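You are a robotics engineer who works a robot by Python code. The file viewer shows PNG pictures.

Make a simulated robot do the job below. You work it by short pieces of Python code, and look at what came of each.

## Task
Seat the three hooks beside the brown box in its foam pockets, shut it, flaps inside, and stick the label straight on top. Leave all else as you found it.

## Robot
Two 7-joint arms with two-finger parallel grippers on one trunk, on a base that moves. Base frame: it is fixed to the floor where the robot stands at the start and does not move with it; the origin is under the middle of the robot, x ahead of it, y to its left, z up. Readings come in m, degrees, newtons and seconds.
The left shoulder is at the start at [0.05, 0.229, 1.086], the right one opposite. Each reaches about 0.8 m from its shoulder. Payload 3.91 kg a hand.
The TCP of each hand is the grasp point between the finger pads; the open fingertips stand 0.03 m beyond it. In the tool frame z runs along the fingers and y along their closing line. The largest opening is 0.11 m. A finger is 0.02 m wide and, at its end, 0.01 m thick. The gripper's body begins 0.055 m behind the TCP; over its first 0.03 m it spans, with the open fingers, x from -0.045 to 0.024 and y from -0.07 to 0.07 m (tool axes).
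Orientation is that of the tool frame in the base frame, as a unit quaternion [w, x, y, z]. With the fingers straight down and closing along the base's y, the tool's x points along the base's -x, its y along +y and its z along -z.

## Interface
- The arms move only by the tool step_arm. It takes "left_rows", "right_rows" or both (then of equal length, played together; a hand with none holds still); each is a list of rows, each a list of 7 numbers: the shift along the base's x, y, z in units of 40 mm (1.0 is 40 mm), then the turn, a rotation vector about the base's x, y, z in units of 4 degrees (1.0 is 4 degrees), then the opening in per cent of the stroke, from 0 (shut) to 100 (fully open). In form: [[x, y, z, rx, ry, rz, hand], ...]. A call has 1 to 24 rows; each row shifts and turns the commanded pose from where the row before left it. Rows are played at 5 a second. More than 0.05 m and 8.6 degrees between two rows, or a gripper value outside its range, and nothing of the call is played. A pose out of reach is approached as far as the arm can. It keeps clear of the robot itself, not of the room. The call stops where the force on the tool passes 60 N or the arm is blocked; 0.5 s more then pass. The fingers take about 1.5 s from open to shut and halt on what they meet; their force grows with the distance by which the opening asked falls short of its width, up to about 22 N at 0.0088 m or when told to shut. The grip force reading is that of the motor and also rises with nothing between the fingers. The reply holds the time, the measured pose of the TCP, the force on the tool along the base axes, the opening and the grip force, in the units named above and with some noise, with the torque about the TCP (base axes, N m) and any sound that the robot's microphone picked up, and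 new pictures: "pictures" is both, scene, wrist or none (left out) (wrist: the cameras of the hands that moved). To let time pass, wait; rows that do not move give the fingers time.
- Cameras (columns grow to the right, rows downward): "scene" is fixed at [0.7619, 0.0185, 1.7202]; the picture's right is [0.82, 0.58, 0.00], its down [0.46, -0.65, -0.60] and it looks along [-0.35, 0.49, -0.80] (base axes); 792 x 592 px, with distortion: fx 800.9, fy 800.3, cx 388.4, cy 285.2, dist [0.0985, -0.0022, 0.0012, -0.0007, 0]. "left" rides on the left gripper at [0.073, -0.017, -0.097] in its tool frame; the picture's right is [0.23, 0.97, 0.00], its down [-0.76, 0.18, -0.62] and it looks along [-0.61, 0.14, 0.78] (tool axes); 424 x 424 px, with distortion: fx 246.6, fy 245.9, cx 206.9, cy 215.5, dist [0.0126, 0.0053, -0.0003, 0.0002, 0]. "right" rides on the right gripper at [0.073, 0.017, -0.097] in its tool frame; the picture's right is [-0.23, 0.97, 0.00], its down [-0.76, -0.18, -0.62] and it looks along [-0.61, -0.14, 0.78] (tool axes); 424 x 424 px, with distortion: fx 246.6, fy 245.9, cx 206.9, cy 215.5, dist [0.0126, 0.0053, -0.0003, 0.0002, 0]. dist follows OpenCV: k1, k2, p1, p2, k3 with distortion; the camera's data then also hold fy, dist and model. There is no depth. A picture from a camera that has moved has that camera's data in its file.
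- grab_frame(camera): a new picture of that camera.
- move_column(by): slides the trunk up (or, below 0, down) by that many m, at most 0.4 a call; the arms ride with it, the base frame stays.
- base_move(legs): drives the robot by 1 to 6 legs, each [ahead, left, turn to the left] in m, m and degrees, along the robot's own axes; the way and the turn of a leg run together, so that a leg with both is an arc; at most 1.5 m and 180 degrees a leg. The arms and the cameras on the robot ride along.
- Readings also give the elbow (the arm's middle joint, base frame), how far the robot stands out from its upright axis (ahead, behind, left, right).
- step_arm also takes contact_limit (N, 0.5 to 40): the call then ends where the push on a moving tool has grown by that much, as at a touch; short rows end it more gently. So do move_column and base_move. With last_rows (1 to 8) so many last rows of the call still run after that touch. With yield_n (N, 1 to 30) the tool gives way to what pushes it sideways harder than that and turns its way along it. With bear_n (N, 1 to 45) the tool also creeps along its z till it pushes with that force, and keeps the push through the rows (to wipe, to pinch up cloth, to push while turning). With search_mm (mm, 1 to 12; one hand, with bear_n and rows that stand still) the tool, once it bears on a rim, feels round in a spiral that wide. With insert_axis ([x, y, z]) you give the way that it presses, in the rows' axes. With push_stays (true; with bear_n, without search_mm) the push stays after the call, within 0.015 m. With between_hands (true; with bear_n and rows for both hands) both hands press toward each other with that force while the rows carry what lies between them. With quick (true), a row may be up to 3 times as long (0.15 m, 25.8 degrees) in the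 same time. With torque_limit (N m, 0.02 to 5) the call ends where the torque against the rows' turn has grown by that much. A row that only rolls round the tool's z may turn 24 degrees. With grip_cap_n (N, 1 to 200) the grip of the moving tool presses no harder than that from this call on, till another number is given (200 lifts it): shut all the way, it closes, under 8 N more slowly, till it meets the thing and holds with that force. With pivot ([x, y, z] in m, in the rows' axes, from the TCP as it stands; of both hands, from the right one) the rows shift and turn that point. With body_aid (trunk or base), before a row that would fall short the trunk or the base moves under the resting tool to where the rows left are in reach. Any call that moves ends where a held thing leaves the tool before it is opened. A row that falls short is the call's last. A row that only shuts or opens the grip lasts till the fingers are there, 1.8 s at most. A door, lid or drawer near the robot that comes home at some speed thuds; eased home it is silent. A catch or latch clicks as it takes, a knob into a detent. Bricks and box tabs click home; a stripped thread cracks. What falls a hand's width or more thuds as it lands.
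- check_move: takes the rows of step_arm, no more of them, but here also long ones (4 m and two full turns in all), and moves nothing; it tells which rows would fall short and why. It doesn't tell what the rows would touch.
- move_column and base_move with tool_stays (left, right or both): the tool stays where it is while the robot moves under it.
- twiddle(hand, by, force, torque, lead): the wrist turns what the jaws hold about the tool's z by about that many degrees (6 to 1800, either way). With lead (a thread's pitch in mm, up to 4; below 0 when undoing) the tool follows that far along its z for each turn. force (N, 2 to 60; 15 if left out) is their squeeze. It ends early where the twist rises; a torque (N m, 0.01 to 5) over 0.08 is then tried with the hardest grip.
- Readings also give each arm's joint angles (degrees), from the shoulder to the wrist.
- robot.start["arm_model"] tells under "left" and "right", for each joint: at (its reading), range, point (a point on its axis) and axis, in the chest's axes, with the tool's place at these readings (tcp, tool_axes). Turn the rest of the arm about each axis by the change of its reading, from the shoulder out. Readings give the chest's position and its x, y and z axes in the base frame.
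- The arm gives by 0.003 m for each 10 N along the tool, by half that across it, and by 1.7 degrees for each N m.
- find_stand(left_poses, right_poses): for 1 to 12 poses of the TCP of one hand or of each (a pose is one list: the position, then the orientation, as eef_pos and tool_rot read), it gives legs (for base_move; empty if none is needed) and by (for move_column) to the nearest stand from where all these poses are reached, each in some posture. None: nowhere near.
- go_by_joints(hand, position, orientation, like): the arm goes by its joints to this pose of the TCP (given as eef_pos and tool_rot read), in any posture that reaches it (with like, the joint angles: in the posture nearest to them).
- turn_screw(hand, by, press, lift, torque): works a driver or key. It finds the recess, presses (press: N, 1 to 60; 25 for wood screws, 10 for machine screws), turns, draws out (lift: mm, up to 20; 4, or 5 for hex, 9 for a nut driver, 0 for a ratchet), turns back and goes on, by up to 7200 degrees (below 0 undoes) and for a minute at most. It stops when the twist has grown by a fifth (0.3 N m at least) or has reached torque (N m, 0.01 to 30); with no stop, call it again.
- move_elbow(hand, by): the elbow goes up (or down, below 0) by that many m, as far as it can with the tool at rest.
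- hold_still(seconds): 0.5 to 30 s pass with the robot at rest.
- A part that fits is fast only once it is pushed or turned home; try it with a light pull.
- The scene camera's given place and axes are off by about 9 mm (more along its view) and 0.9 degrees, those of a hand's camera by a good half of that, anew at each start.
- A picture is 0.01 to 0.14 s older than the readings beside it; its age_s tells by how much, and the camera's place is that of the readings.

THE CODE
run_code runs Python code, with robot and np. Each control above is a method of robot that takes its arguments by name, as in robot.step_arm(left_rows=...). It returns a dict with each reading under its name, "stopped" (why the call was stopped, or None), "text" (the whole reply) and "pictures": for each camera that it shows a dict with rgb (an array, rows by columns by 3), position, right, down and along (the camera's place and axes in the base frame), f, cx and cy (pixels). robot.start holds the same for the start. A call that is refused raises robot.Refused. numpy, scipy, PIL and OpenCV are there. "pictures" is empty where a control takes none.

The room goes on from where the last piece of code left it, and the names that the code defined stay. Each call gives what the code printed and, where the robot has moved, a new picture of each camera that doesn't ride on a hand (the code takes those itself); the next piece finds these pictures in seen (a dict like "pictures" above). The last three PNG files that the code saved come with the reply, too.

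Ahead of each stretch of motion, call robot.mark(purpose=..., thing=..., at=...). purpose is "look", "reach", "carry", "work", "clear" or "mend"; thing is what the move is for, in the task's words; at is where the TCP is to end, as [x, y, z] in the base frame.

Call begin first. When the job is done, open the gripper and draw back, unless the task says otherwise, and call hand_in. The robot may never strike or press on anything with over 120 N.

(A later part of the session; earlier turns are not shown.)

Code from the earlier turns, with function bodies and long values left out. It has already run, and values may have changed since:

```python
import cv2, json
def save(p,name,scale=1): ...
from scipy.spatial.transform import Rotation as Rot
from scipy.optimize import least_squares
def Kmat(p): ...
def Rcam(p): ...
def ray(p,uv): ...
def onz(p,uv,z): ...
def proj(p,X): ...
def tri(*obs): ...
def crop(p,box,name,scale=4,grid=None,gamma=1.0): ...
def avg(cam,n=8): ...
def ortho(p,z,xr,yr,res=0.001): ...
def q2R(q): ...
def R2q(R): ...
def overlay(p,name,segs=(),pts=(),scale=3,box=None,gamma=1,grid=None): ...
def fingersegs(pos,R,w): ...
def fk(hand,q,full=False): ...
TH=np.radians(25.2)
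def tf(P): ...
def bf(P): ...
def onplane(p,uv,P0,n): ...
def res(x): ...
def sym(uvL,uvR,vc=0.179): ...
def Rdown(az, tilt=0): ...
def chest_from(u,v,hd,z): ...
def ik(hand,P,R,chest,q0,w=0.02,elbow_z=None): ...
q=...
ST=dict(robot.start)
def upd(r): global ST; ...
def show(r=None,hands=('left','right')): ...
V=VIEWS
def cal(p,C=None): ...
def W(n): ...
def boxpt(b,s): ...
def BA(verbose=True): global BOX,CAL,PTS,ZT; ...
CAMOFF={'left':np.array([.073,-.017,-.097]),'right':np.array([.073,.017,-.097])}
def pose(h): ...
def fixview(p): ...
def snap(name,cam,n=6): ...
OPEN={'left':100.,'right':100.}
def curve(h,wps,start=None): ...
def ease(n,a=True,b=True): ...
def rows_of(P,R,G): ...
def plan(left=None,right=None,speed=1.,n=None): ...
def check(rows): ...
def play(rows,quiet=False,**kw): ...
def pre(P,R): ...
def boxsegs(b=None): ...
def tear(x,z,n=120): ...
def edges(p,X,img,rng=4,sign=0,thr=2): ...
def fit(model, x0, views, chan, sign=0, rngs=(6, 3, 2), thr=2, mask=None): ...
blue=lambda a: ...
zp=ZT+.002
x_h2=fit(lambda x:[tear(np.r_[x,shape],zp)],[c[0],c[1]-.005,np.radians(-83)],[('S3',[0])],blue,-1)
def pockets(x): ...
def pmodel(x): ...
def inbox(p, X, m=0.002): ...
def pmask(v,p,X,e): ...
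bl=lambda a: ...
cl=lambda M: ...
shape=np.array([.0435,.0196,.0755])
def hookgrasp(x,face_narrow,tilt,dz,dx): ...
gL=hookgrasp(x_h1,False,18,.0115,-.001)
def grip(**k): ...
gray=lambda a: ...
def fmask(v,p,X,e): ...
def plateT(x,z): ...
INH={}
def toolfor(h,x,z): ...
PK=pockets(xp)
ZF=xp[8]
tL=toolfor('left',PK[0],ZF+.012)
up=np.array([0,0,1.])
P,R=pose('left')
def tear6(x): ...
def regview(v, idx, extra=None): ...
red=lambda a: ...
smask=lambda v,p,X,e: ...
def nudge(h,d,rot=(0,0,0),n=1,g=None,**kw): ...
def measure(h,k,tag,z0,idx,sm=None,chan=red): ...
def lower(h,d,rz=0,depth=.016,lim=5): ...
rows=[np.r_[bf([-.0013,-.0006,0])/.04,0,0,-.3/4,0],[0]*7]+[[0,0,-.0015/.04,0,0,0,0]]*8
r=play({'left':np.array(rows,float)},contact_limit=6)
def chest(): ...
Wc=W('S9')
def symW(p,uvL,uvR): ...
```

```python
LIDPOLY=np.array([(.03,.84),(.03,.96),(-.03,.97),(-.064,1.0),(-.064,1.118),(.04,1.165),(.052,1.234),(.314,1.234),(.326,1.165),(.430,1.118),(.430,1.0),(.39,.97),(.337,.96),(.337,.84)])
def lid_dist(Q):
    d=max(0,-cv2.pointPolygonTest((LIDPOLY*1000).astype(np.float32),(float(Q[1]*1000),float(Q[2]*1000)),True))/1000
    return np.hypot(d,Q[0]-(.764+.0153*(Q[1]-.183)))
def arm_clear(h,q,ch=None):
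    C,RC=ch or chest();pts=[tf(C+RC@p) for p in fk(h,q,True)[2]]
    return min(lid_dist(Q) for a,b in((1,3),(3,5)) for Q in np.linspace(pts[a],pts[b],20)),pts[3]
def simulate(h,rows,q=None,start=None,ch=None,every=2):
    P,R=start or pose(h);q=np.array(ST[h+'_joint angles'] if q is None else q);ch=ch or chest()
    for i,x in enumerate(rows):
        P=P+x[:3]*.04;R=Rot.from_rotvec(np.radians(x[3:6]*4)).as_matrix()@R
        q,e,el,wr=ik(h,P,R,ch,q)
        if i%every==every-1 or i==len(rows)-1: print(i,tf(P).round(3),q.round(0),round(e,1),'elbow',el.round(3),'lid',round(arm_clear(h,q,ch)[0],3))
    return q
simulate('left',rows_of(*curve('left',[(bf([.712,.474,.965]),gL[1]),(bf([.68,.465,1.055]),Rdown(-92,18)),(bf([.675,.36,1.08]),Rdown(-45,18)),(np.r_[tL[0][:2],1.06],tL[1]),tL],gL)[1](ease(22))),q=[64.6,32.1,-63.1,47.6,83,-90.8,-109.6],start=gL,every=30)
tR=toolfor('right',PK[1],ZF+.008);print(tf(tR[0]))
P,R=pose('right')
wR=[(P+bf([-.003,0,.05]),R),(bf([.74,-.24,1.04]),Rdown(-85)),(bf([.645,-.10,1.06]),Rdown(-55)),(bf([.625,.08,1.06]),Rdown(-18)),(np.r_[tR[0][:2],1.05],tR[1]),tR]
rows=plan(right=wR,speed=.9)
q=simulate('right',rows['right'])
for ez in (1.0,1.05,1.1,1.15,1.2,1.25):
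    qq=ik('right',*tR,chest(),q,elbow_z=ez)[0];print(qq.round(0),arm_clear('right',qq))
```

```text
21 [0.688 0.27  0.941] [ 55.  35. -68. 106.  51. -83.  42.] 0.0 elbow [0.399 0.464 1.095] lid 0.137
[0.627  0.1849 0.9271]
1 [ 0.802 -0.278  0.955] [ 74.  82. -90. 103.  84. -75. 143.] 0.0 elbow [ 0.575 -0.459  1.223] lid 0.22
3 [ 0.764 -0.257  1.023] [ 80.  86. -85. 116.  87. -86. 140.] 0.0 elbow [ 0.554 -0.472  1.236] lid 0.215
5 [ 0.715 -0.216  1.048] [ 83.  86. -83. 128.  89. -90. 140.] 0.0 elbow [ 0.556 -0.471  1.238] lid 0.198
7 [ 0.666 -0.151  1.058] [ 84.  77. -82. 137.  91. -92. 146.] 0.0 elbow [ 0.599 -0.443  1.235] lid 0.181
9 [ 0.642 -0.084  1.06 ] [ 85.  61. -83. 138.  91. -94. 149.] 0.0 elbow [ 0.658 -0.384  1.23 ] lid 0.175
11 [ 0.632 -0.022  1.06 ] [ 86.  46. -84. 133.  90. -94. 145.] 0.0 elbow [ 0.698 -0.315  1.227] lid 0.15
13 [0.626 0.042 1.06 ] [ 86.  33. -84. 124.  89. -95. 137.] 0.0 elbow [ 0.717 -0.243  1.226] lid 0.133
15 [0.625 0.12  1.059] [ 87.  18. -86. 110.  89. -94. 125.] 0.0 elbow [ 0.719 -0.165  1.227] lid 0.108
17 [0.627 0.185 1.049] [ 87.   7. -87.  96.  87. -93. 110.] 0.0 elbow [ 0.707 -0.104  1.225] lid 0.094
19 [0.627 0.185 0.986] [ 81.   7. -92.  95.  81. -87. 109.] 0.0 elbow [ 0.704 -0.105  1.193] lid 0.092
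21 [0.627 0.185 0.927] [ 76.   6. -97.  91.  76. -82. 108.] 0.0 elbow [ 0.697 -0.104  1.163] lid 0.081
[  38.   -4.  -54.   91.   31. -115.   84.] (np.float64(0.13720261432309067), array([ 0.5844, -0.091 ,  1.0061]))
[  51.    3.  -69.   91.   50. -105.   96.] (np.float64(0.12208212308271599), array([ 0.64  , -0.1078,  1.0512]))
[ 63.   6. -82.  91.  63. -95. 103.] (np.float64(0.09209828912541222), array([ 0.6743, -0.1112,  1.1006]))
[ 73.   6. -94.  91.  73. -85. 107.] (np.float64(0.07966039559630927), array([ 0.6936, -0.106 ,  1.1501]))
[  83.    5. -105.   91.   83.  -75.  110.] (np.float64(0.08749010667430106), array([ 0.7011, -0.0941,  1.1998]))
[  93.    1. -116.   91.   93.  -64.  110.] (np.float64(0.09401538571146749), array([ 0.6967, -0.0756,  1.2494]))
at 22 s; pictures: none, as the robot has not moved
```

```python
show()
def pad(rows):
    n=max(len(r) for r in rows.values())
    return {h:np.r_[r,np.tile([0,0,0,0,0,0,r[-1][6]],(n-len(r),1))] for h,r in rows.items()}
P,R=pose('left')
robot.mark(purpose='clear',thing='hook',at=P.tolist())
grip(left=32,quiet=True)
rl=plan(left=[(P+bf([-.004,0,.06]),R,32),(bf([.66,.36,1.09]),Rdown(-20,14)),(bf([.645,.475,1.15]),Rdown(-45,10))],speed=.8)['left']
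rows=pad({'left':rl,'right':plan(right=wR,speed=.9)['right']})
if check(rows):
    robot.mark(purpose='carry',thing='hook',at=tR[0].tolist())
    r=play(rows)
    x=measure('right',1,'10',ZF+.008,[2],chan=red)
    save(V['L10'] if 'L10' in V else snap('L10','left'),'b.png',2)
```

```text
left uvz [0.6894 0.2704 0.9222] z [ 0.308 -0.012 -0.951] y [ 0.025  1.    -0.004] w 0.0097 gf 22.3 F [ 1.1 -1.   2.8] 
    q [56.0, 35.8, -73.1, 104.4, 50.7, -79.0, 43.1] elbow [0.4   0.468 1.099]
right uvz [ 0.8051 -0.2779  0.9053] z [ 0.  0. -1.] y [ 0.983 -0.182  0.   ] w 0.0097 gf 21.8 F [-0.7 -0.6 -0.1] 
    q [69.7, 78.2, -93.3, 98.4, 82.1, -67.8, 142.8] elbow [ 0.588 -0.45   1.213]
22 rows: every row is in reach
stopped: None t 28.2
{"left joints allow a turn about the tool's z of": [130.0, -200.0], "right joints allow a turn about the tool's z of": [80.0, -280.0]}
left uvz [0.643  0.4765 1.1468] z [ 0.13  -0.127 -0.983] y [0.707 0.707 0.001] w 0.0356 gf 0.0 F [-0.2  0.2 -0.1] 
    q [79.0, 55.0, -56.7, 88.7, 88.8, -105.2, -33.0] elbow [0.342 0.528 1.214]
right uvz [0.6274 0.185  0.9257] z [-0.001 -0.004 -1.   ] y [ 0.009  1.    -0.004] w 0.0097 gf 21.7 F [ 0.2 -0.1 -1.1] 
    q [75.9, 6.0, -96.9, 91.0, 75.8, -82.4, 107.8] elbow [ 0.697 -0.103  1.16 ]
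n 76 med 0.03
pockets seen shifted by [ 0.0012 -0.     -0.0018]
n 61 med 0.05
hand [-0.0008 -0.0005  0.0082 -0.0005] 0.007524040064934012
at 28 s; pictures: scene, a.png, b.png
```

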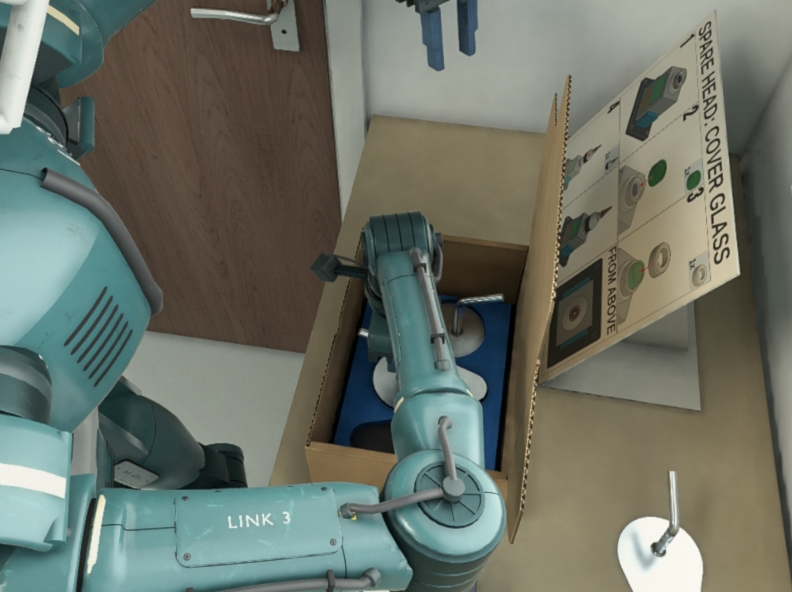

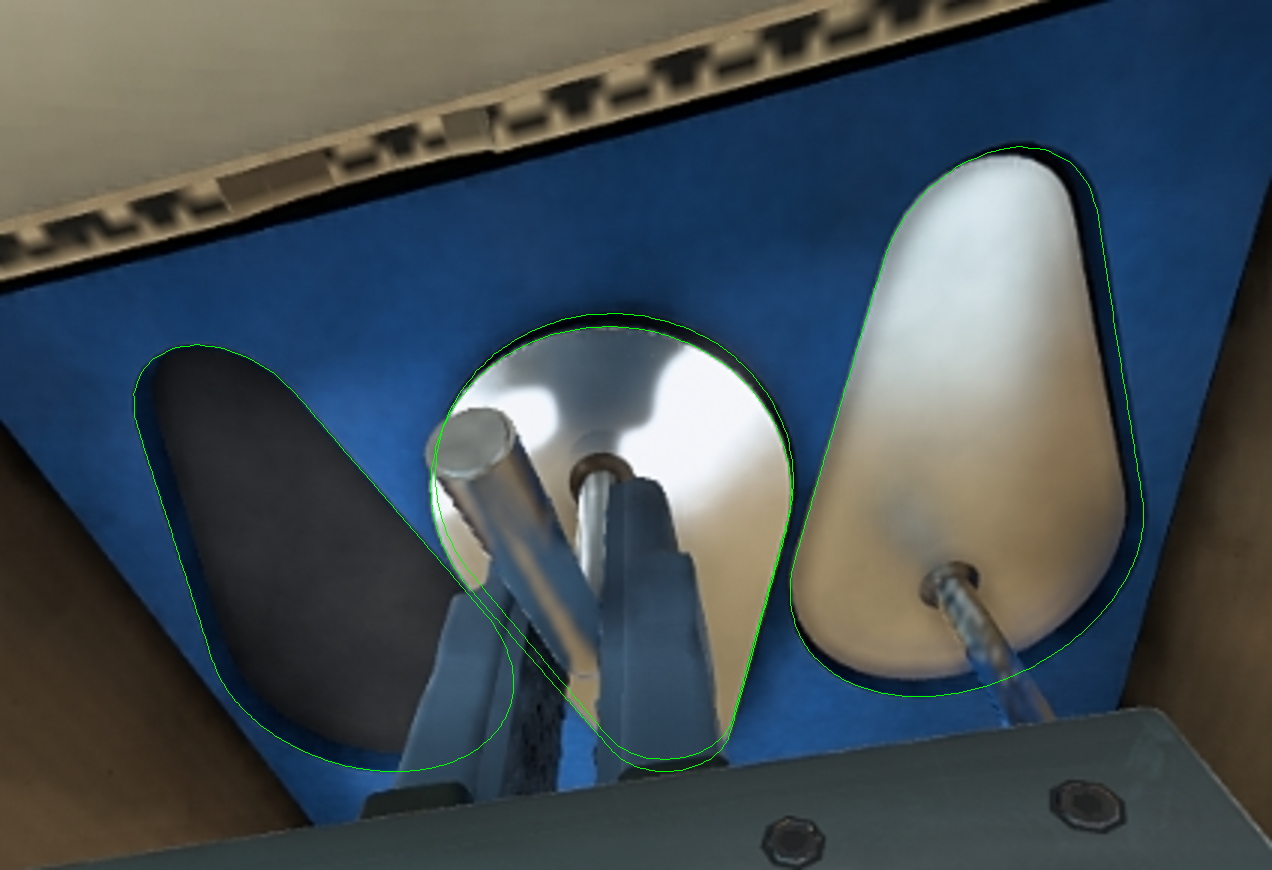

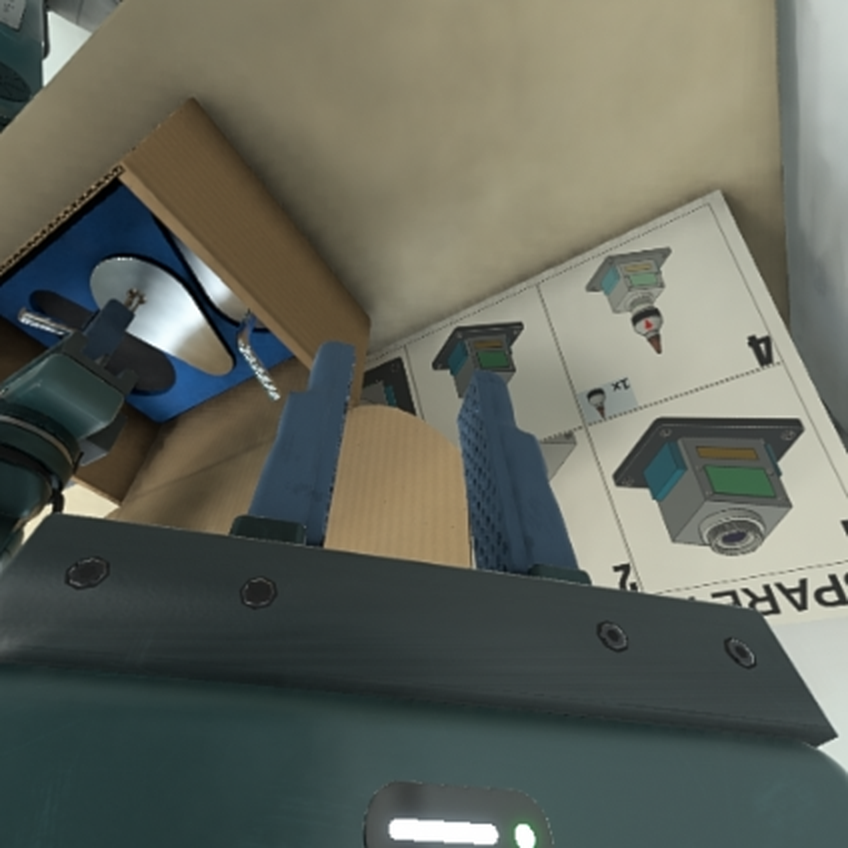

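```python
sm2=lambda v,p,X,e:fmask(v,p,X,e)&(((e[:,0]<392)&(e[:,1]>362)|(e[:,0]>468)) if v[0]=='S' else True)
x0=np.r_[PK[1][:3],ZF+.0075]
print(fit(lambda x:[tear6(np.r_[x,0,0])],x,[('R10c',[0]),('S10',[0])],red,-1,rngs=(4,2),mask=sm2)-x0)
r=lower('right',[.0005,.0002],-.1,depth=.018,lim=6);print(tf(r['right_wrist_torque']))
x=measure('right',1,'11',pose('right')[0][2]-.0625,[2],sm2)
```

```text
n 108 med 0.22
[-0.0007 -0.0006  0.0013 -0.0003]
stopped: stopped in row 10 (right hand): the force on the tool changed by as much as was asked; the commanded pose now lies on the row's line, as far along as the tool got t 30.8
{"right joints allow a turn about the tool's z of": [90.0, -280.0], 'stopped in row 10 (right hand)': "the force on the tool changed by as much as was asked; the commanded pose now lies on the row's line, as far along as the tool got"}
right uvz [0.6284 0.184  0.9126] z [-0.001 -0.004 -1.   ] y [ 0.011  1.    -0.004] w 0.0097 gf 22.2 F [ 0.3 -0.3 -1.2] 
    q [74.5, 5.8, -97.6, 89.8, 74.5, -81.3, 107.2] elbow [ 0.694 -0.104  1.151]
[ 0.009  -0.0043  0.03  ]
n 76 med 0.05
pockets seen shifted by [ 0.0012 -0.001  -0.0011]
n 64 med 0.11
hand [ 0.0009 -0.0013  0.0032 -0.0007] -0.006463458328397231
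n 115 med 0.25
both [ 0.0006 -0.0013  0.0035  0.    ] -0.005718831534429869
at 31 s; pictures: scene, a.png
```

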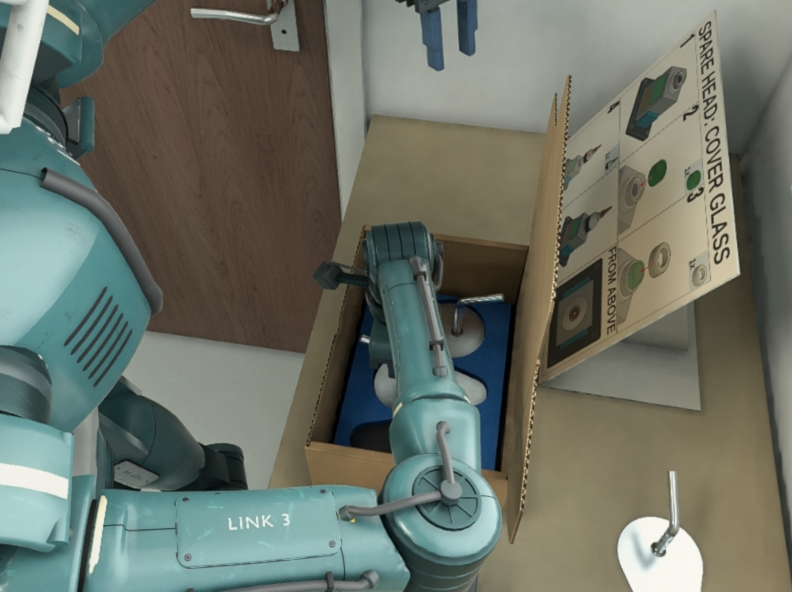

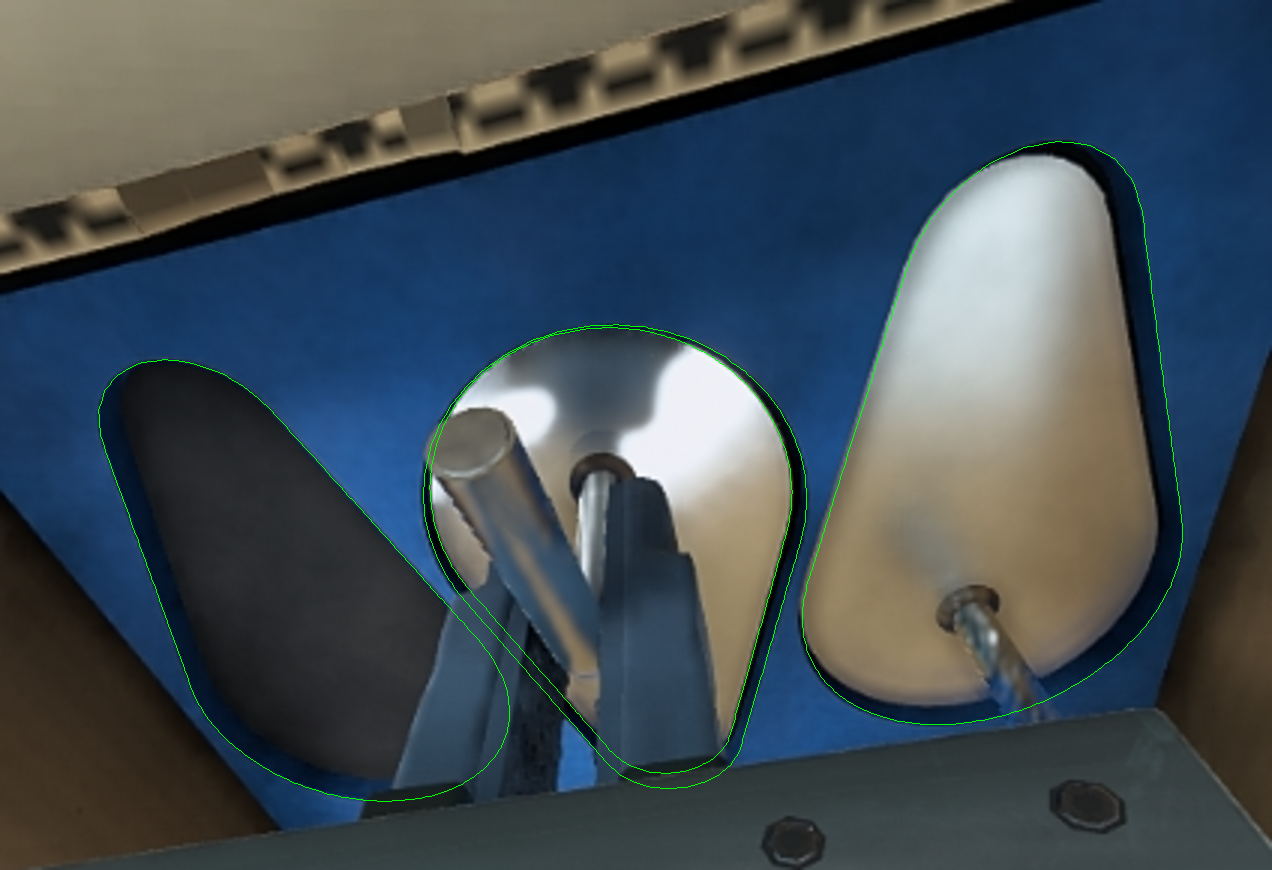

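```python
def gridbox(x,y,z,st=.011):
    return np.array(np.meshgrid(*[np.linspace(a,b,max(2,int(abs(b-a)/st)+1)) for a,b in(x,y,z)])).reshape(3,-1).T
def handpts(h,w,fingers=True):
    t=np.linspace(0,2*np.pi,12,endpoint=False)
    P=[gridbox((-.024,.024),(-.056,.056),(-.108,-.055)),gridbox((-.045,-.024),(-.018,.018),(-.105,-.058)),CAMOFF[h]+[.008,0,-.01]+gridbox((-.02,.02),(-.018,.018),(-.02,.02),.02)]
    P+=[np.c_[.04*np.cos(t),.04*np.sin(t),np.full(12,z)] for z in(-.115,-.14,-.165,-.19,-.22)]
    if fingers:
        for s in(1,-1): P+=[gridbox((-.01,.01),(s*w/2,s*(w/2+.01)),(0,.03)),gridbox((-.011,.011),(s*w/2,s*(w/2+.015)),(-.055,0))]
    return np.concatenate(P)
def hookpts(h):
    t,Rr=INH[h];X=tear(np.r_[0,0,-TH,shape],0,24)
    return np.r_[X,[[-.06,0,.09]]]@Rr.T+t
def sim2(h,rows,held=False,every=2,q=None,start=None,ch=None):
    P,R=start or pose(h);q=np.array(ST[h+'_joint angles'] if q is None else q);ch=ch or chest()
    for i,x in enumerate(rows):
        P=P+x[:3]*.04;R=Rot.from_rotvec(np.radians(x[3:6]*4)).as_matrix()@R
        q,e,el,wr=ik(h,P,R,ch,q)
        if i%every==every-1 or i==len(rows)-1:
            H=handpts(h,x[6]*.0011)
            if held: H=np.r_[H,hookpts(h)]
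            H=tf(H@R.T+P)
            print(i,tf(P).round(3),q.round(0),round(e,1),'elbow',el.round(3),'arm',round(arm_clear(h,q,ch)[0],3),'hand',round(min(lid_dist(Q) for Q in H),3),'low',H[:,2].min().round(3))
    return q
x_h2=fit(lambda x:[tear(np.r_[x,shape],zp)],x_h2,[('S3',[0])],blue,-1);print(x_h2,np.degrees(x_h2[2]))
g2=hookgrasp(x_h2,False,18,.0115,-.001)
P,R=pose('right');OPEN['right']=32
rows=plan(right=[(P+up*.105,R,32),(bf([.635,.02,1.05]),Rdown(22,6),36),(bf([.70,-.16,1.05]),Rdown(52,12),40),(bf([.85,-.16,1.04]),Rdown(80,18)),(g2[0]-g2[1][:,2]*.085,g2[1]),g2],speed=.95)
OPEN['right']=0
sim2('right',rows['right']);check(rows)
```

```text
n 68 med 0.02
[ 0.9353  0.0214 -1.4559] -83.4195906663013
1 [0.628 0.184 0.973] [ 80.   7. -93.  94.  80. -87. 109.] 0.0 elbow [ 0.703 -0.106  1.185] arm 0.088 hand 0.09 low 0.943
3 [0.629 0.181 1.023] [ 85.   8. -89.  97.  84. -91. 108.] 0.0 elbow [ 0.707 -0.109  1.211] arm 0.094 hand 0.09 low 0.993
5 [0.631 0.113 1.042] [ 87.  20. -88. 113.  84. -92. 101.] 0.0 elbow [ 0.72  -0.173  1.224] arm 0.113 hand 0.088 low 1.012
7 [0.635 0.022 1.05 ] [ 88.  38. -88. 130.  83. -92.  91.] 0.0 elbow [ 0.712 -0.27   1.23 ] arm 0.149 hand 0.084 low 1.019
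9 [ 0.649 -0.064  1.05 ] [ 87.  60. -88. 140.  82. -88.  68.] 0.0 elbow [ 0.663 -0.378  1.233] arm 0.176 hand 0.071 low 1.019
11 [ 0.678 -0.142  1.05 ] [ 87.  81. -87. 140.  83. -81.  35.] 0.0 elbow [ 0.578 -0.458  1.237] arm 0.189 hand 0.079 low 1.019
13 [ 0.719 -0.16   1.05 ] [ 86.  84. -87. 132.  87. -77.  11.] 0.0 elbow [ 0.564 -0.466  1.238] arm 0.187 hand 0.072 low 1.018
15 [ 0.793 -0.16   1.046] [ 85.  78. -87. 114.  92. -74. -13.] 0.0 elbow [ 0.594 -0.447  1.235] arm 0.183 hand 0.069 low 1.014
17 [ 0.856 -0.159  1.039] [ 84.  70. -86.  96.  98. -74. -36.] 0.0 elbow [ 0.626 -0.42   1.229] arm 0.204 hand 0.091 low 1.007
19 [ 0.903 -0.101  1.028] [ 84.  55. -86.  80.  99. -75. -44.] 0.0 elbow [ 0.675 -0.358  1.221] arm 0.19 hand 0.092 low 0.996
21 [ 0.934 -0.019  1.007] [ 83.  38. -87.  62. 100. -75. -52.] 0.0 elbow [ 0.71  -0.273  1.209] arm 0.15 hand 0.117 low 0.976
23 [0.937 0.017 0.962] [ 79.  30. -87.  53.  99. -71. -57.] 0.0 elbow [ 0.715 -0.231  1.187] arm 0.112 hand 0.12 low 0.931
25 [0.935 0.026 0.916] [ 75.  27. -88.  48.  99. -67. -59.] 0.0 elbow [ 0.712 -0.213  1.165] arm 0.089 hand 0.117 low 0.884
26 rows: every row is in reach
at 31 s; pictures: scene
```

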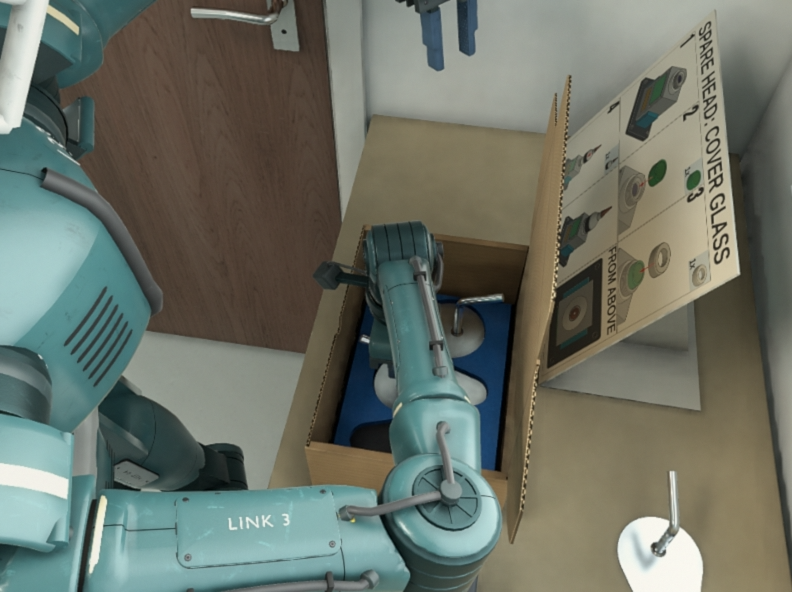

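```python
robot.mark(purpose='clear',thing='hook',at=(P+up*.1).tolist())
grip(right=32,quiet=True)
P,R=pose('right')
rows=plan(right=[(P+up*.10,R,32),(bf([.655,.02,1.04]),Rdown(22,6),36),(bf([.715,-.135,1.04]),Rdown(52,12),40),(bf([.85,-.135,1.03]),Rdown(80,18)),(g2[0]-g2[1][:,2]*.08,g2[1]),g2],speed=1.)
sim2('right',rows['right'],every=3)
if check(rows):
    robot.mark(purpose='reach',thing='hook',at=g2[0].tolist())
    r=play(rows);print(tf(g2[0]))
    snap('R12','right');snap('S12','scene')
    x=fit(lambda x:[tear(np.r_[x,shape],zp)],x_h2,[('R12',[0])],bl,-1,rngs=(8,4,2),mask=fmask);print(x,x-x_h2,tf(hookgrasp(x,False,18,.0115,-.001)[0]))
    overlay(W('R12'),'a.png',cl([tear(np.r_[x,shape],zp)]),scale=2)
```

```text
2 [0.628 0.184 1.005] [ 83.   7. -90.  95.  83. -90. 109.] 0.0 elbow [ 0.705 -0.106  1.201] arm 0.093 hand 0.091 low 0.975
5 [0.639 0.109 1.034] [ 86.  21. -89. 112.  83. -91. 100.] 0.0 elbow [ 0.72  -0.18   1.221] arm 0.11 hand 0.079 low 1.004
8 [ 0.664 -0.018  1.04 ] [ 87.  49. -89. 132.  81. -88.  75.] 0.0 elbow [ 0.693 -0.326  1.229] arm 0.142 hand 0.055 low 1.009
11 [ 0.701 -0.126  1.04 ] [ 86.  77. -89. 135.  82. -79.  33.] 0.0 elbow [ 0.599 -0.443  1.235] arm 0.163 hand 0.053 low 1.009
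14 [ 0.775 -0.135  1.037] [ 85.  75. -89. 118.  88. -73.  -2.] 0.0 elbow [ 0.604 -0.439  1.233] arm 0.155 hand 0.039 low 1.005
17 [ 0.866 -0.129  1.027] [ 84.  65. -87.  93.  97. -72. -35.] 0.0 elbow [ 0.645 -0.399  1.224] arm 0.182 hand 0.073 low 0.996
20 [ 0.932 -0.022  1.004] [ 82.  39. -87.  63.  99. -74. -51.] 0.0 elbow [ 0.709 -0.277  1.208] arm 0.149 hand 0.115 low 0.972
23 [0.936 0.024 0.931] [ 76.  28. -88.  50.  99. -69. -58.] 0.0 elbow [ 0.713 -0.219  1.173] arm 0.095 hand 0.118 low 0.899
24 [0.935 0.026 0.916] [ 75.  27. -88.  48.  99. -67. -59.] 0.0 elbow [ 0.712 -0.213  1.165] arm 0.089 hand 0.117 low 0.884
25 rows: every row is in reach
stopped: None t 37.4
{"right joints allow a turn about the tool's z of": [230.0, -110.0]}
right uvz [0.9352 0.0268 0.915 ] z [-0.04   0.309 -0.95 ] y [-0.993 -0.116  0.004] w 0.0421 gf 0.0 F [0.  0.3 0.2] 
    q [73.9, 26.1, -86.0, 46.7, 97.7, -68.2, -59.9] elbow [ 0.71  -0.209  1.163]
[0.9347 0.0263 0.9156]
n 79 med 0.26
[ 0.9366  0.0217 -1.4518] [0.0014 0.0003 0.0042] [0.9361 0.0266 0.9156]
at 37 s; pictures: scene, a.png
```

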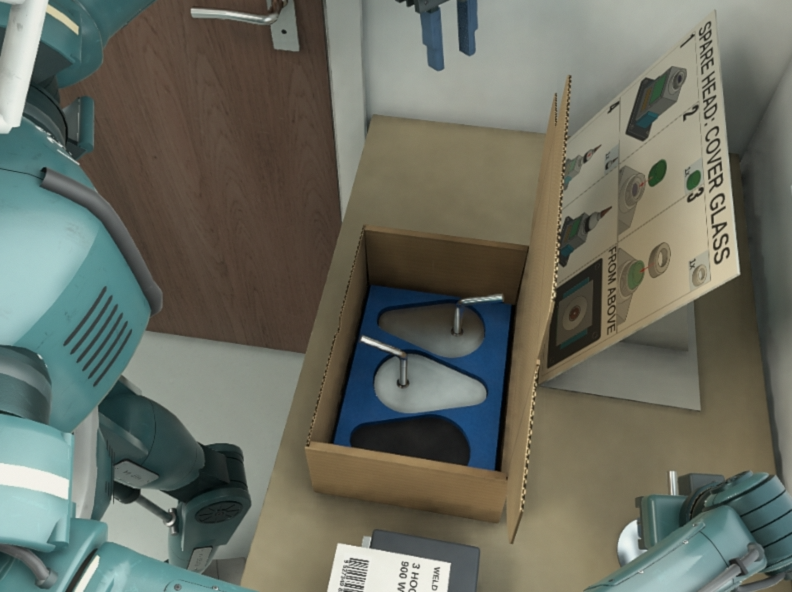

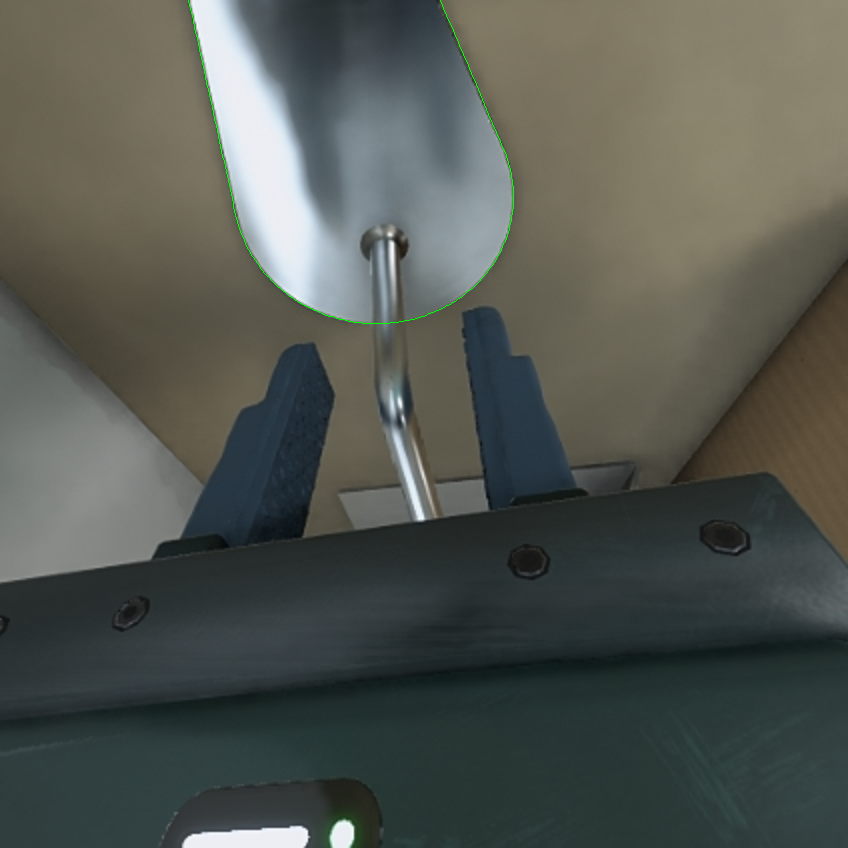

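```python
r=grip(right=0)
snap('R13','right')
x=fit(lambda x:[tear(np.r_[x,shape],zp)],x_h2,[('R13',[0])],bl,-1,rngs=(8,4,2),mask=fmask)
P,R,w=V['R13']['hands']['right'];Pp,Rp=plateT(x,zp);INH['right']=(R.T@(Pp-P),R.T@Rp);print(INH['right'])
tR=toolfor('right',PK[2]+[.0012,0,0,0,0,0],ZF+.008);print(tf(tR[0]))
P,R=pose('right')
rows=plan(right=[(P+bf([0,-.015,.05]),R),(bf([.86,-.135,1.04]),Rdown(82,18)),(bf([.72,-.15,1.065]),Rdown(54,18)),(bf([.665,-.03,1.07]),Rdown(22,18)),(np.r_[tR[0][:2],1.06],tR[1]),tR],speed=.95)
sim2('right',rows['right'],held=True,every=2);check(rows)
```

```text
stopped: None t 38.4
{'left_mean force': [0.0, -0.11, 0.08], 'right_mean force': [-0.2, 0.21, 0.55], "right joints allow a turn about the tool's z of": [230.0, -110.0]}
right uvz [0.9355 0.026  0.915 ] z [-0.037  0.309 -0.95 ] y [-0.993 -0.114  0.002] w 0.0097 gf 21.8 F [ 0.8  0.2 -0.6] 
    q [73.9, 26.3, -86.0, 46.9, 97.6, -68.1, -59.8] elbow [ 0.711 -0.212  1.162]
n 68 med 0.48
(array([ 0.0268, -0.0007,  0.0681]), array([[ 0.9504, -0.0053, -0.311 ],
       [-0.0051, -1.    ,  0.0016],
       [-0.311 ,  0.0001, -0.9504]]))
[0.6851 0.0985 0.937 ]
1 [0.936 0.012 0.964] [ 78.  31. -86.  54.  98. -72. -56.] 0.0 elbow [ 0.713 -0.237  1.185] arm 0.114 hand 0.118 low 0.891
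3 [ 0.917 -0.053  1.006] [ 81.  46. -85.  72.  98. -74. -46.] 0.0 elbow [ 0.696 -0.314  1.206] arm 0.16 hand 0.1 low 0.933
5 [ 0.875 -0.125  1.034] [ 82.  63. -84.  90.  98. -75. -38.] 0.0 elbow [ 0.651 -0.391  1.221] arm 0.189 hand 0.078 low 0.96
7 [ 0.817 -0.143  1.051] [ 83.  74. -84. 108.  94. -73. -19.] 0.0 elbow [ 0.611 -0.433  1.23 ] arm 0.181 hand 0.057 low 0.978
9 [ 0.74  -0.149  1.063] [ 84.  84. -83. 129.  88. -73.   6.] 0.0 elbow [ 0.567 -0.464  1.237] arm 0.191 hand 0.039 low 0.99
11 [ 0.699 -0.138  1.067] [ 85.  84. -83. 139.  82. -76.  31.] 0.0 elbow [ 0.565 -0.465  1.238] arm 0.2 hand 0.04 low 0.994
13 [ 0.673 -0.081  1.069] [ 86.  68. -83. 144.  76. -85.  64.] 0.0 elbow [ 0.633 -0.412  1.233] arm 0.196 hand 0.041 low 0.996
15 [ 0.666 -0.013  1.07 ] [ 87.  47. -84. 137.  73. -94.  90.] 0.0 elbow [ 0.695 -0.319  1.23 ] arm 0.173 hand 0.042 low 0.997
17 [0.681 0.08  1.065] [ 87.  27. -86. 119.  72. -99. 106.] 0.0 elbow [ 0.72  -0.209  1.227] arm 0.124 hand 0.026 low 0.991
19 [0.685 0.099 1.039] [ 85.  22. -89. 114.  69. -98. 112.] 0.0 elbow [ 0.72  -0.186  1.213] arm 0.113 hand 0.022 low 0.966
21 [0.685 0.099 0.957] [ 77.  22. -96. 111.  58. -91. 113.] 0.0 elbow [ 0.713 -0.186  1.172] arm 0.091 hand 0.022 low 0.884
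22 [0.685 0.099 0.937] [ 75.  21. -98. 109.  56. -89. 113.] 0.0 elbow [ 0.711 -0.185  1.163] arm 0.087 hand 0.022 low 0.864
23 rows: every row is in reach
at 38 s; pictures: scene
```

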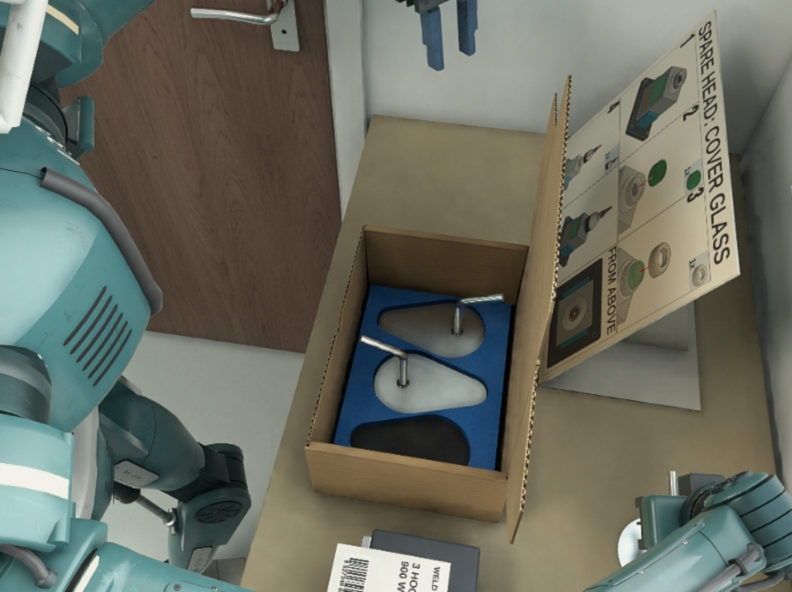

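```python
top=(np.r_[tR[0][:2],1.052],tR[1])
ra=plan(right=[(P+bf([0,-.015,.05]),R),(bf([.86,-.135,1.04]),Rdown(82,18)),(bf([.72,-.148,1.065]),Rdown(54,13)),(bf([.667,-.03,1.07]),Rdown(22,14)),top],speed=1.)['right']
rb=rows_of(*curve('right',[tR],top)[1](ease(4)))
rows={'right':np.r_[ra,rb]}
if check(rows):
    robot.mark(purpose='carry',thing='hook',at=tR[0].tolist())
    r=play(rows)
    x=measure('right',2,'14',ZF+.007,[0,1],chan=red)
```

```text
24 rows: every row is in reach
stopped: None t 43.6
{"right joints allow a turn about the tool's z of": [90.0, -300.0]}
right uvz [0.6849 0.1018 0.9347] z [ 0.313  0.002 -0.95 ] y [0.016 1.    0.008] w 0.0097 gf 22.1 F [ 0.1  0.2 -2.8] 
    q [78.4, 20.5, -101.2, 108.8, 57.5, -86.3, 114.4] elbow [ 0.714 -0.177  1.173]
n 90 med 0.38
pockets seen shifted by [ 0.0014 -0.0001 -0.0015]
n 71 med 0.03
hand [ 0.0003  0.0037  0.0088 -0.0011] 0.005947483139822407
at 44 s; pictures: scene, a.png
```

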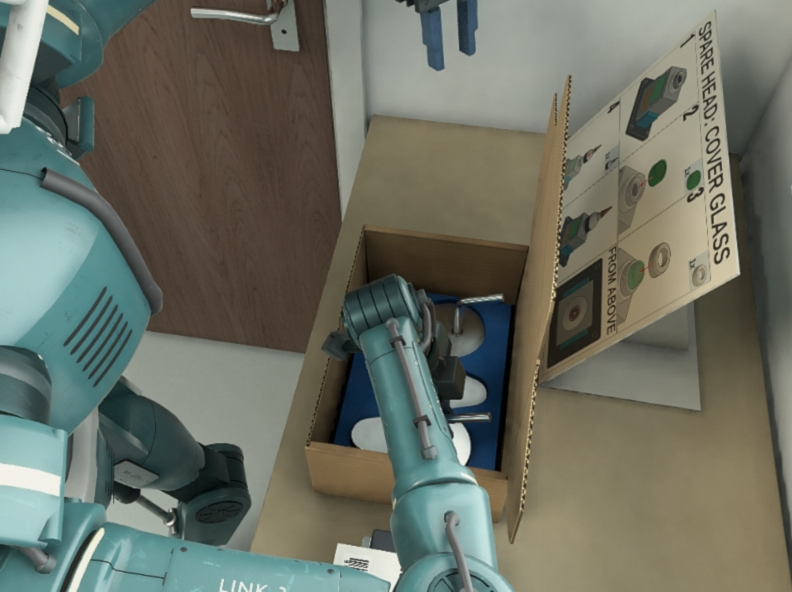

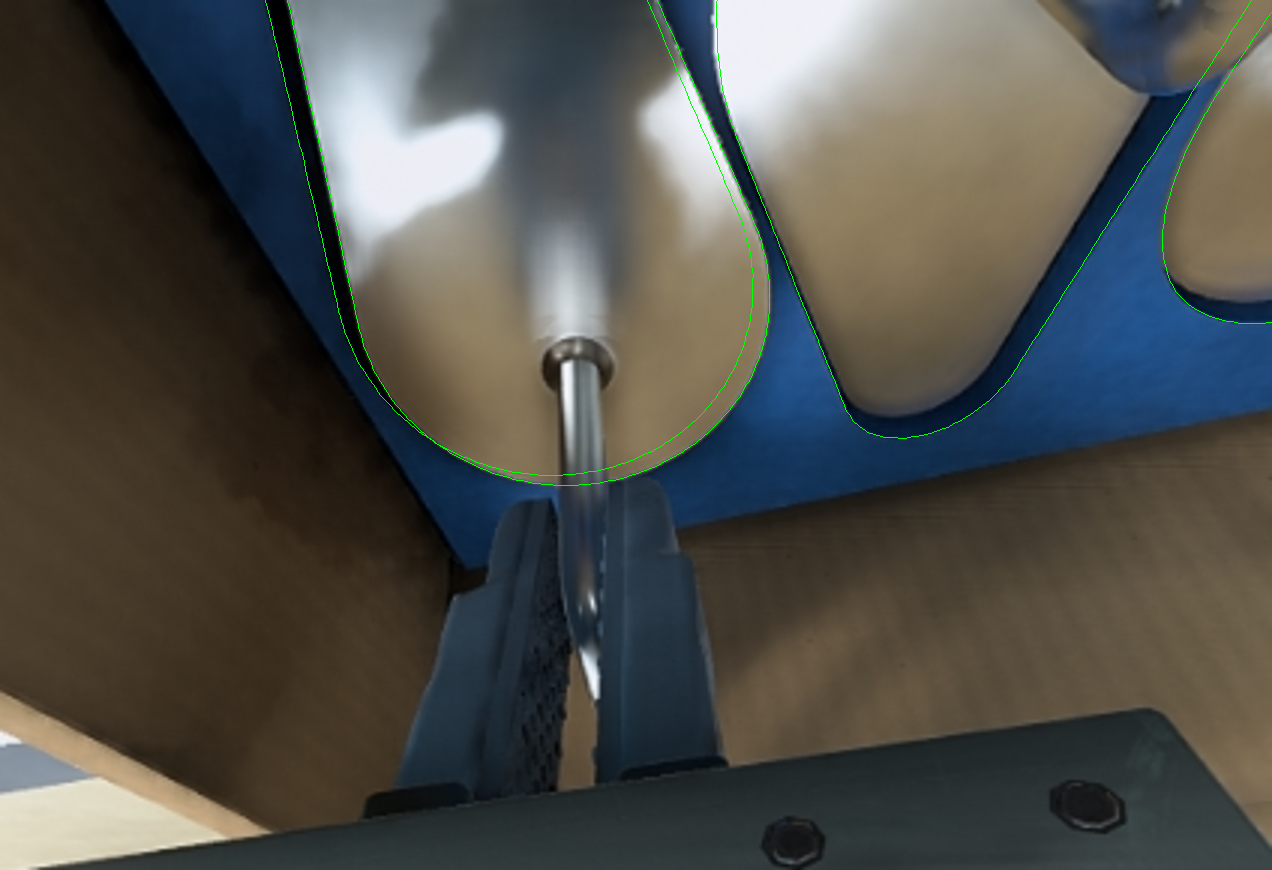

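```python
r=play({'right':np.array([np.r_[bf([-.0003,-.002,0])/.04,0,0,-.2/4,0],[0]*7,[0]*7],float)})
x=measure('right',2,'15',ZF+.007,[0,1],chan=red)
```

```text
stopped: None t 44.3
{'left_mean force': [0.15, -0.21, 0.08], 'right_mean force': [-0.05, -0.27, -2.15], "right joints allow a turn about the tool's z of": [90.0, -300.0]}
right uvz [0.6835 0.0983 0.9352] z [ 0.312 -0.001 -0.95 ] y [0.026 1.    0.007] w 0.0097 gf 22.2 F [-0.4  0.2 -2.9] 
    q [78.3, 21.0, -101.2, 109.5, 57.5, -86.6, 115.1] elbow [ 0.71  -0.183  1.178]
n 88 med 0.26
pockets seen shifted by [ 0.0008 -0.0009 -0.0012]
n 69 med 0.01
hand [-0.0005  0.0007 -0.0031 -0.0005] 0.006520246634240667
at 44 s; pictures: scene, a.png
```

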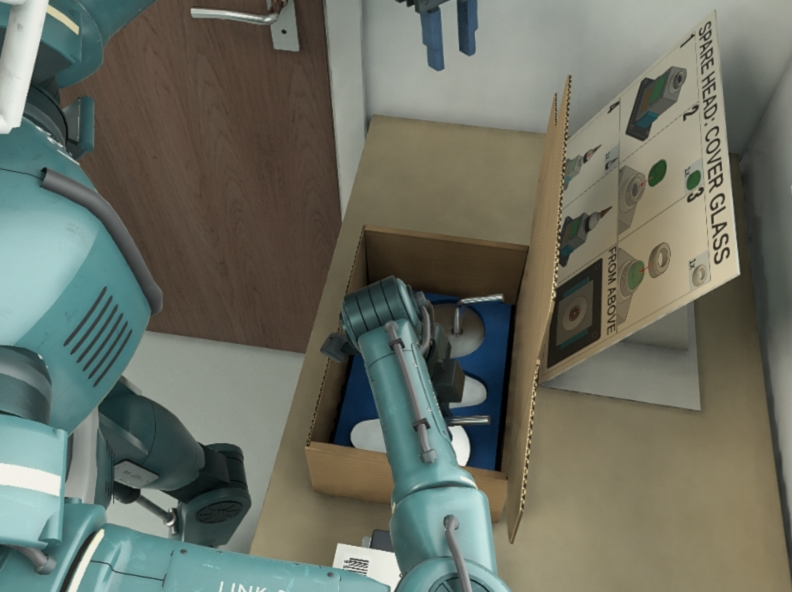

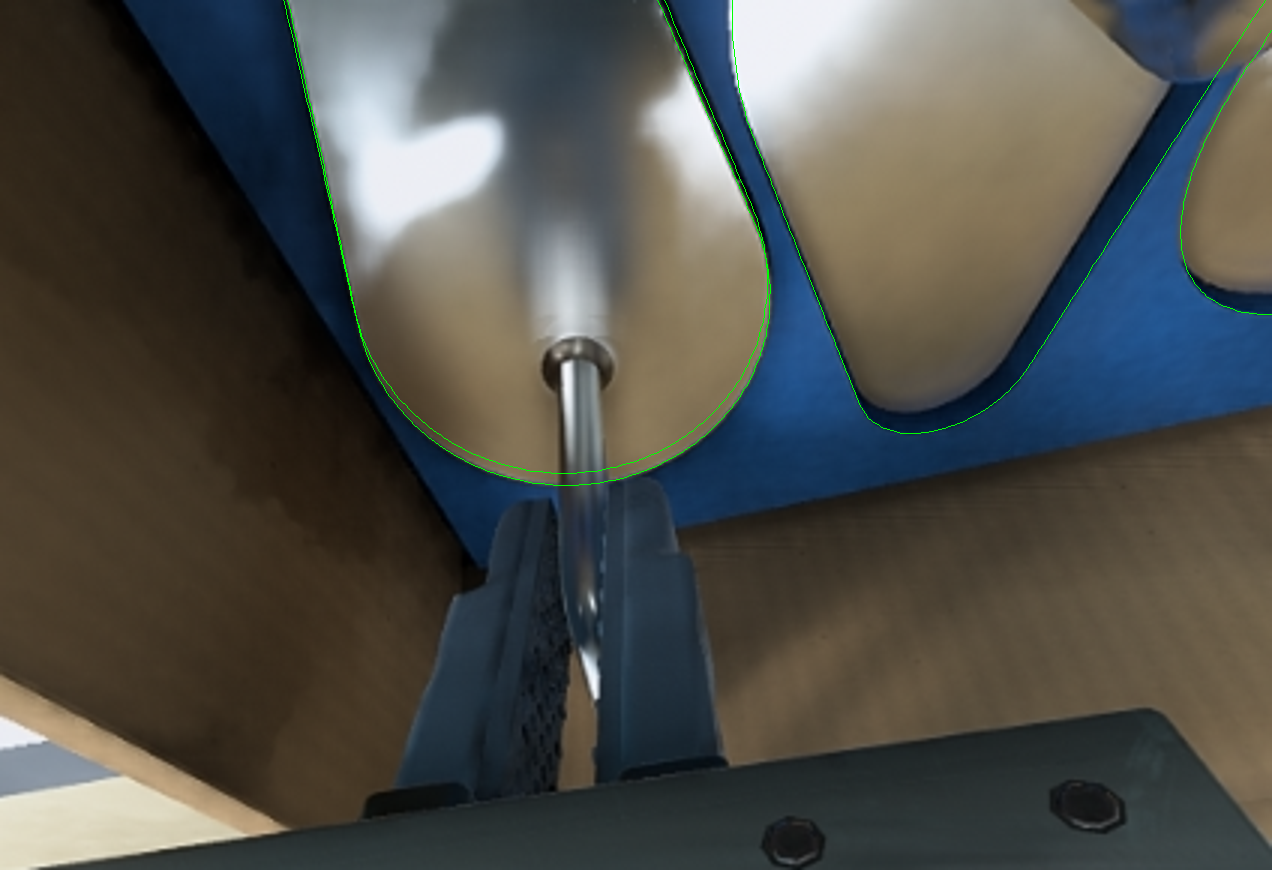

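```python
r=lower('right',[.0002,-.0004],.1,depth=.018,lim=6);print(tf(r['right_wrist_torque']))
x=measure('right',2,'16',pose('right')[0][2]-.0728,[0,1])
```

```text
stopped: stopped in row 6 (right hand): the force on the tool changed by as much as was asked; the commanded pose now lies on the row's line, as far along as the tool got t 46.1
{"right joints allow a turn about the tool's z of": [90.0, -300.0], 'stopped in row 6 (right hand)': "the force on the tool changed by as much as was asked; the commanded pose now lies on the row's line, as far along as the tool got"}
right uvz [0.6836 0.0972 0.9303] z [ 0.312 -0.011 -0.95 ] y [ 0.024  1.    -0.003] w 0.0097 gf 21.4 F [-0.5 -0.9 -2.8] 
    q [77.8, 20.9, -101.4, 109.1, 57.2, -86.6, 114.7] elbow [ 0.714 -0.18   1.171]
[-0.0085 -0.0181 -0.01  ]
n 85 med 0.26
pockets seen shifted by [ 0.001  -0.0005 -0.0011]
n 71 med 0.04
hand [-0.001  -0.0013 -0.0077  0.    ] 0.0016530288510336888
at 46 s; pictures: scene, a.png
```

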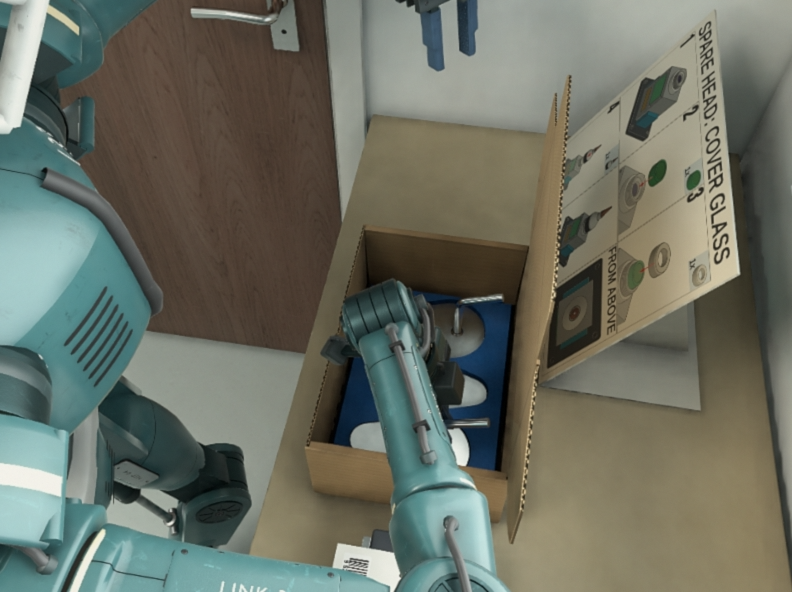

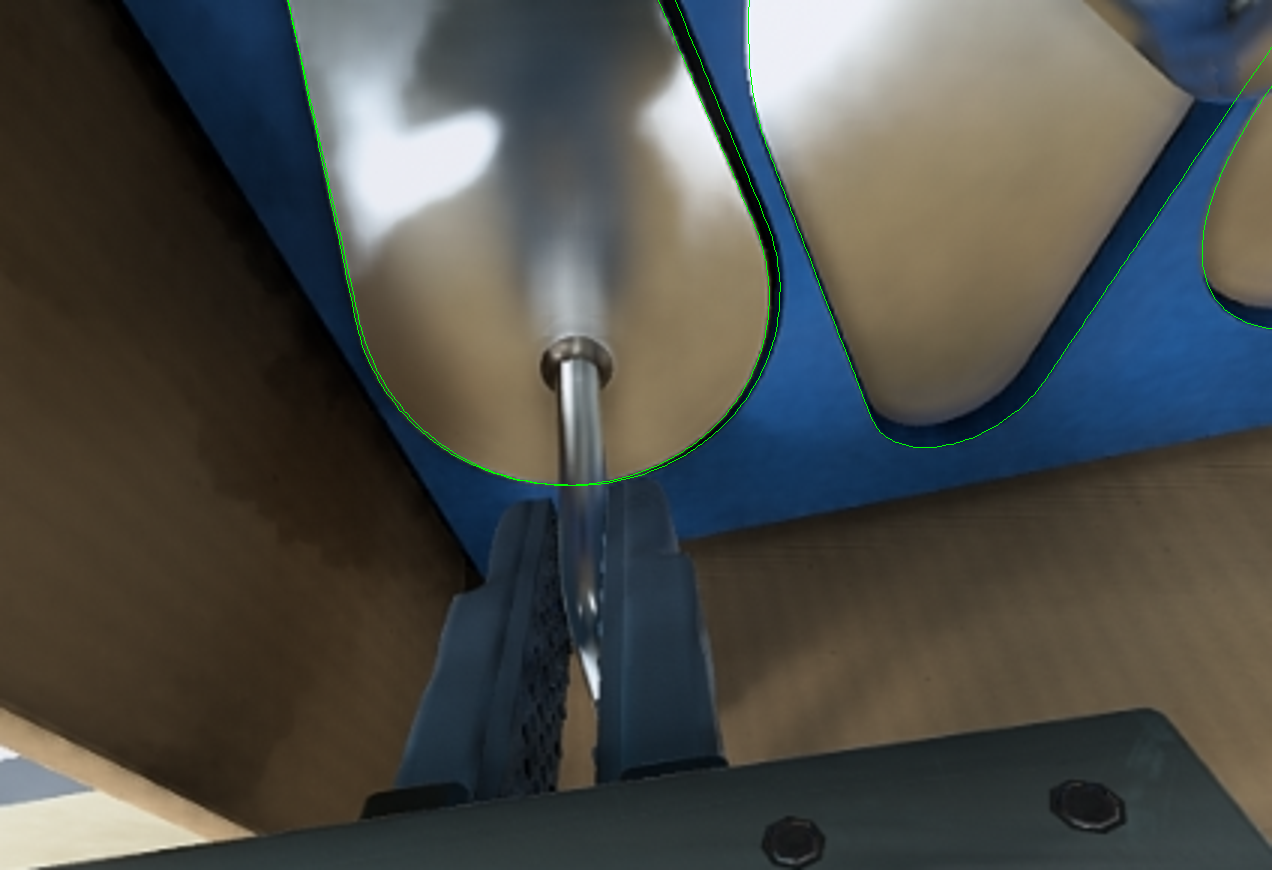

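```python
rows=[np.r_[bf([.0007,.0010,0])/.04,0,0,.15/4,0],[0]*7]+[[0,0,-.0015/.04,0,0,0,0]]*8
r=play({'right':np.array(rows,float)},contact_limit=6);print(tf(r['right_wrist_torque']))
x=measure('right',2,'17',pose('right')[0][2]-.0728,[0,1])
```

```text
stopped: stopped in row 10 (right hand): the force on the tool changed by as much as was asked; the commanded pose now lies on the row's line, as far along as the tool got t 48.9
{"right joints allow a turn about the tool's z of": [120.0, -300.0], 'stopped in row 10 (right hand)': "the force on the tool changed by as much as was asked; the commanded pose now lies on the row's line, as far along as the tool got"}
right uvz [0.6843 0.0992 0.9218] z [ 0.313 -0.009 -0.95 ] y [ 0.026  1.    -0.001] w 0.0097 gf 21.9 F [-0.1 -0.9 -0.1] 
    q [76.8, 20.4, -101.9, 107.9, 56.0, -85.9, 114.6] elbow [ 0.714 -0.181  1.17 ]
[ 0.0516 -0.1017 -0.02  ]
n 82 med 0.49
pockets seen shifted by [ 0.0009 -0.0003 -0.0008]
n 70 med 0.0
hand [ 0.0001  0.0009 -0.0045 -0.0005] -0.007326753002162456
at 49 s; pictures: scene, a.png
```

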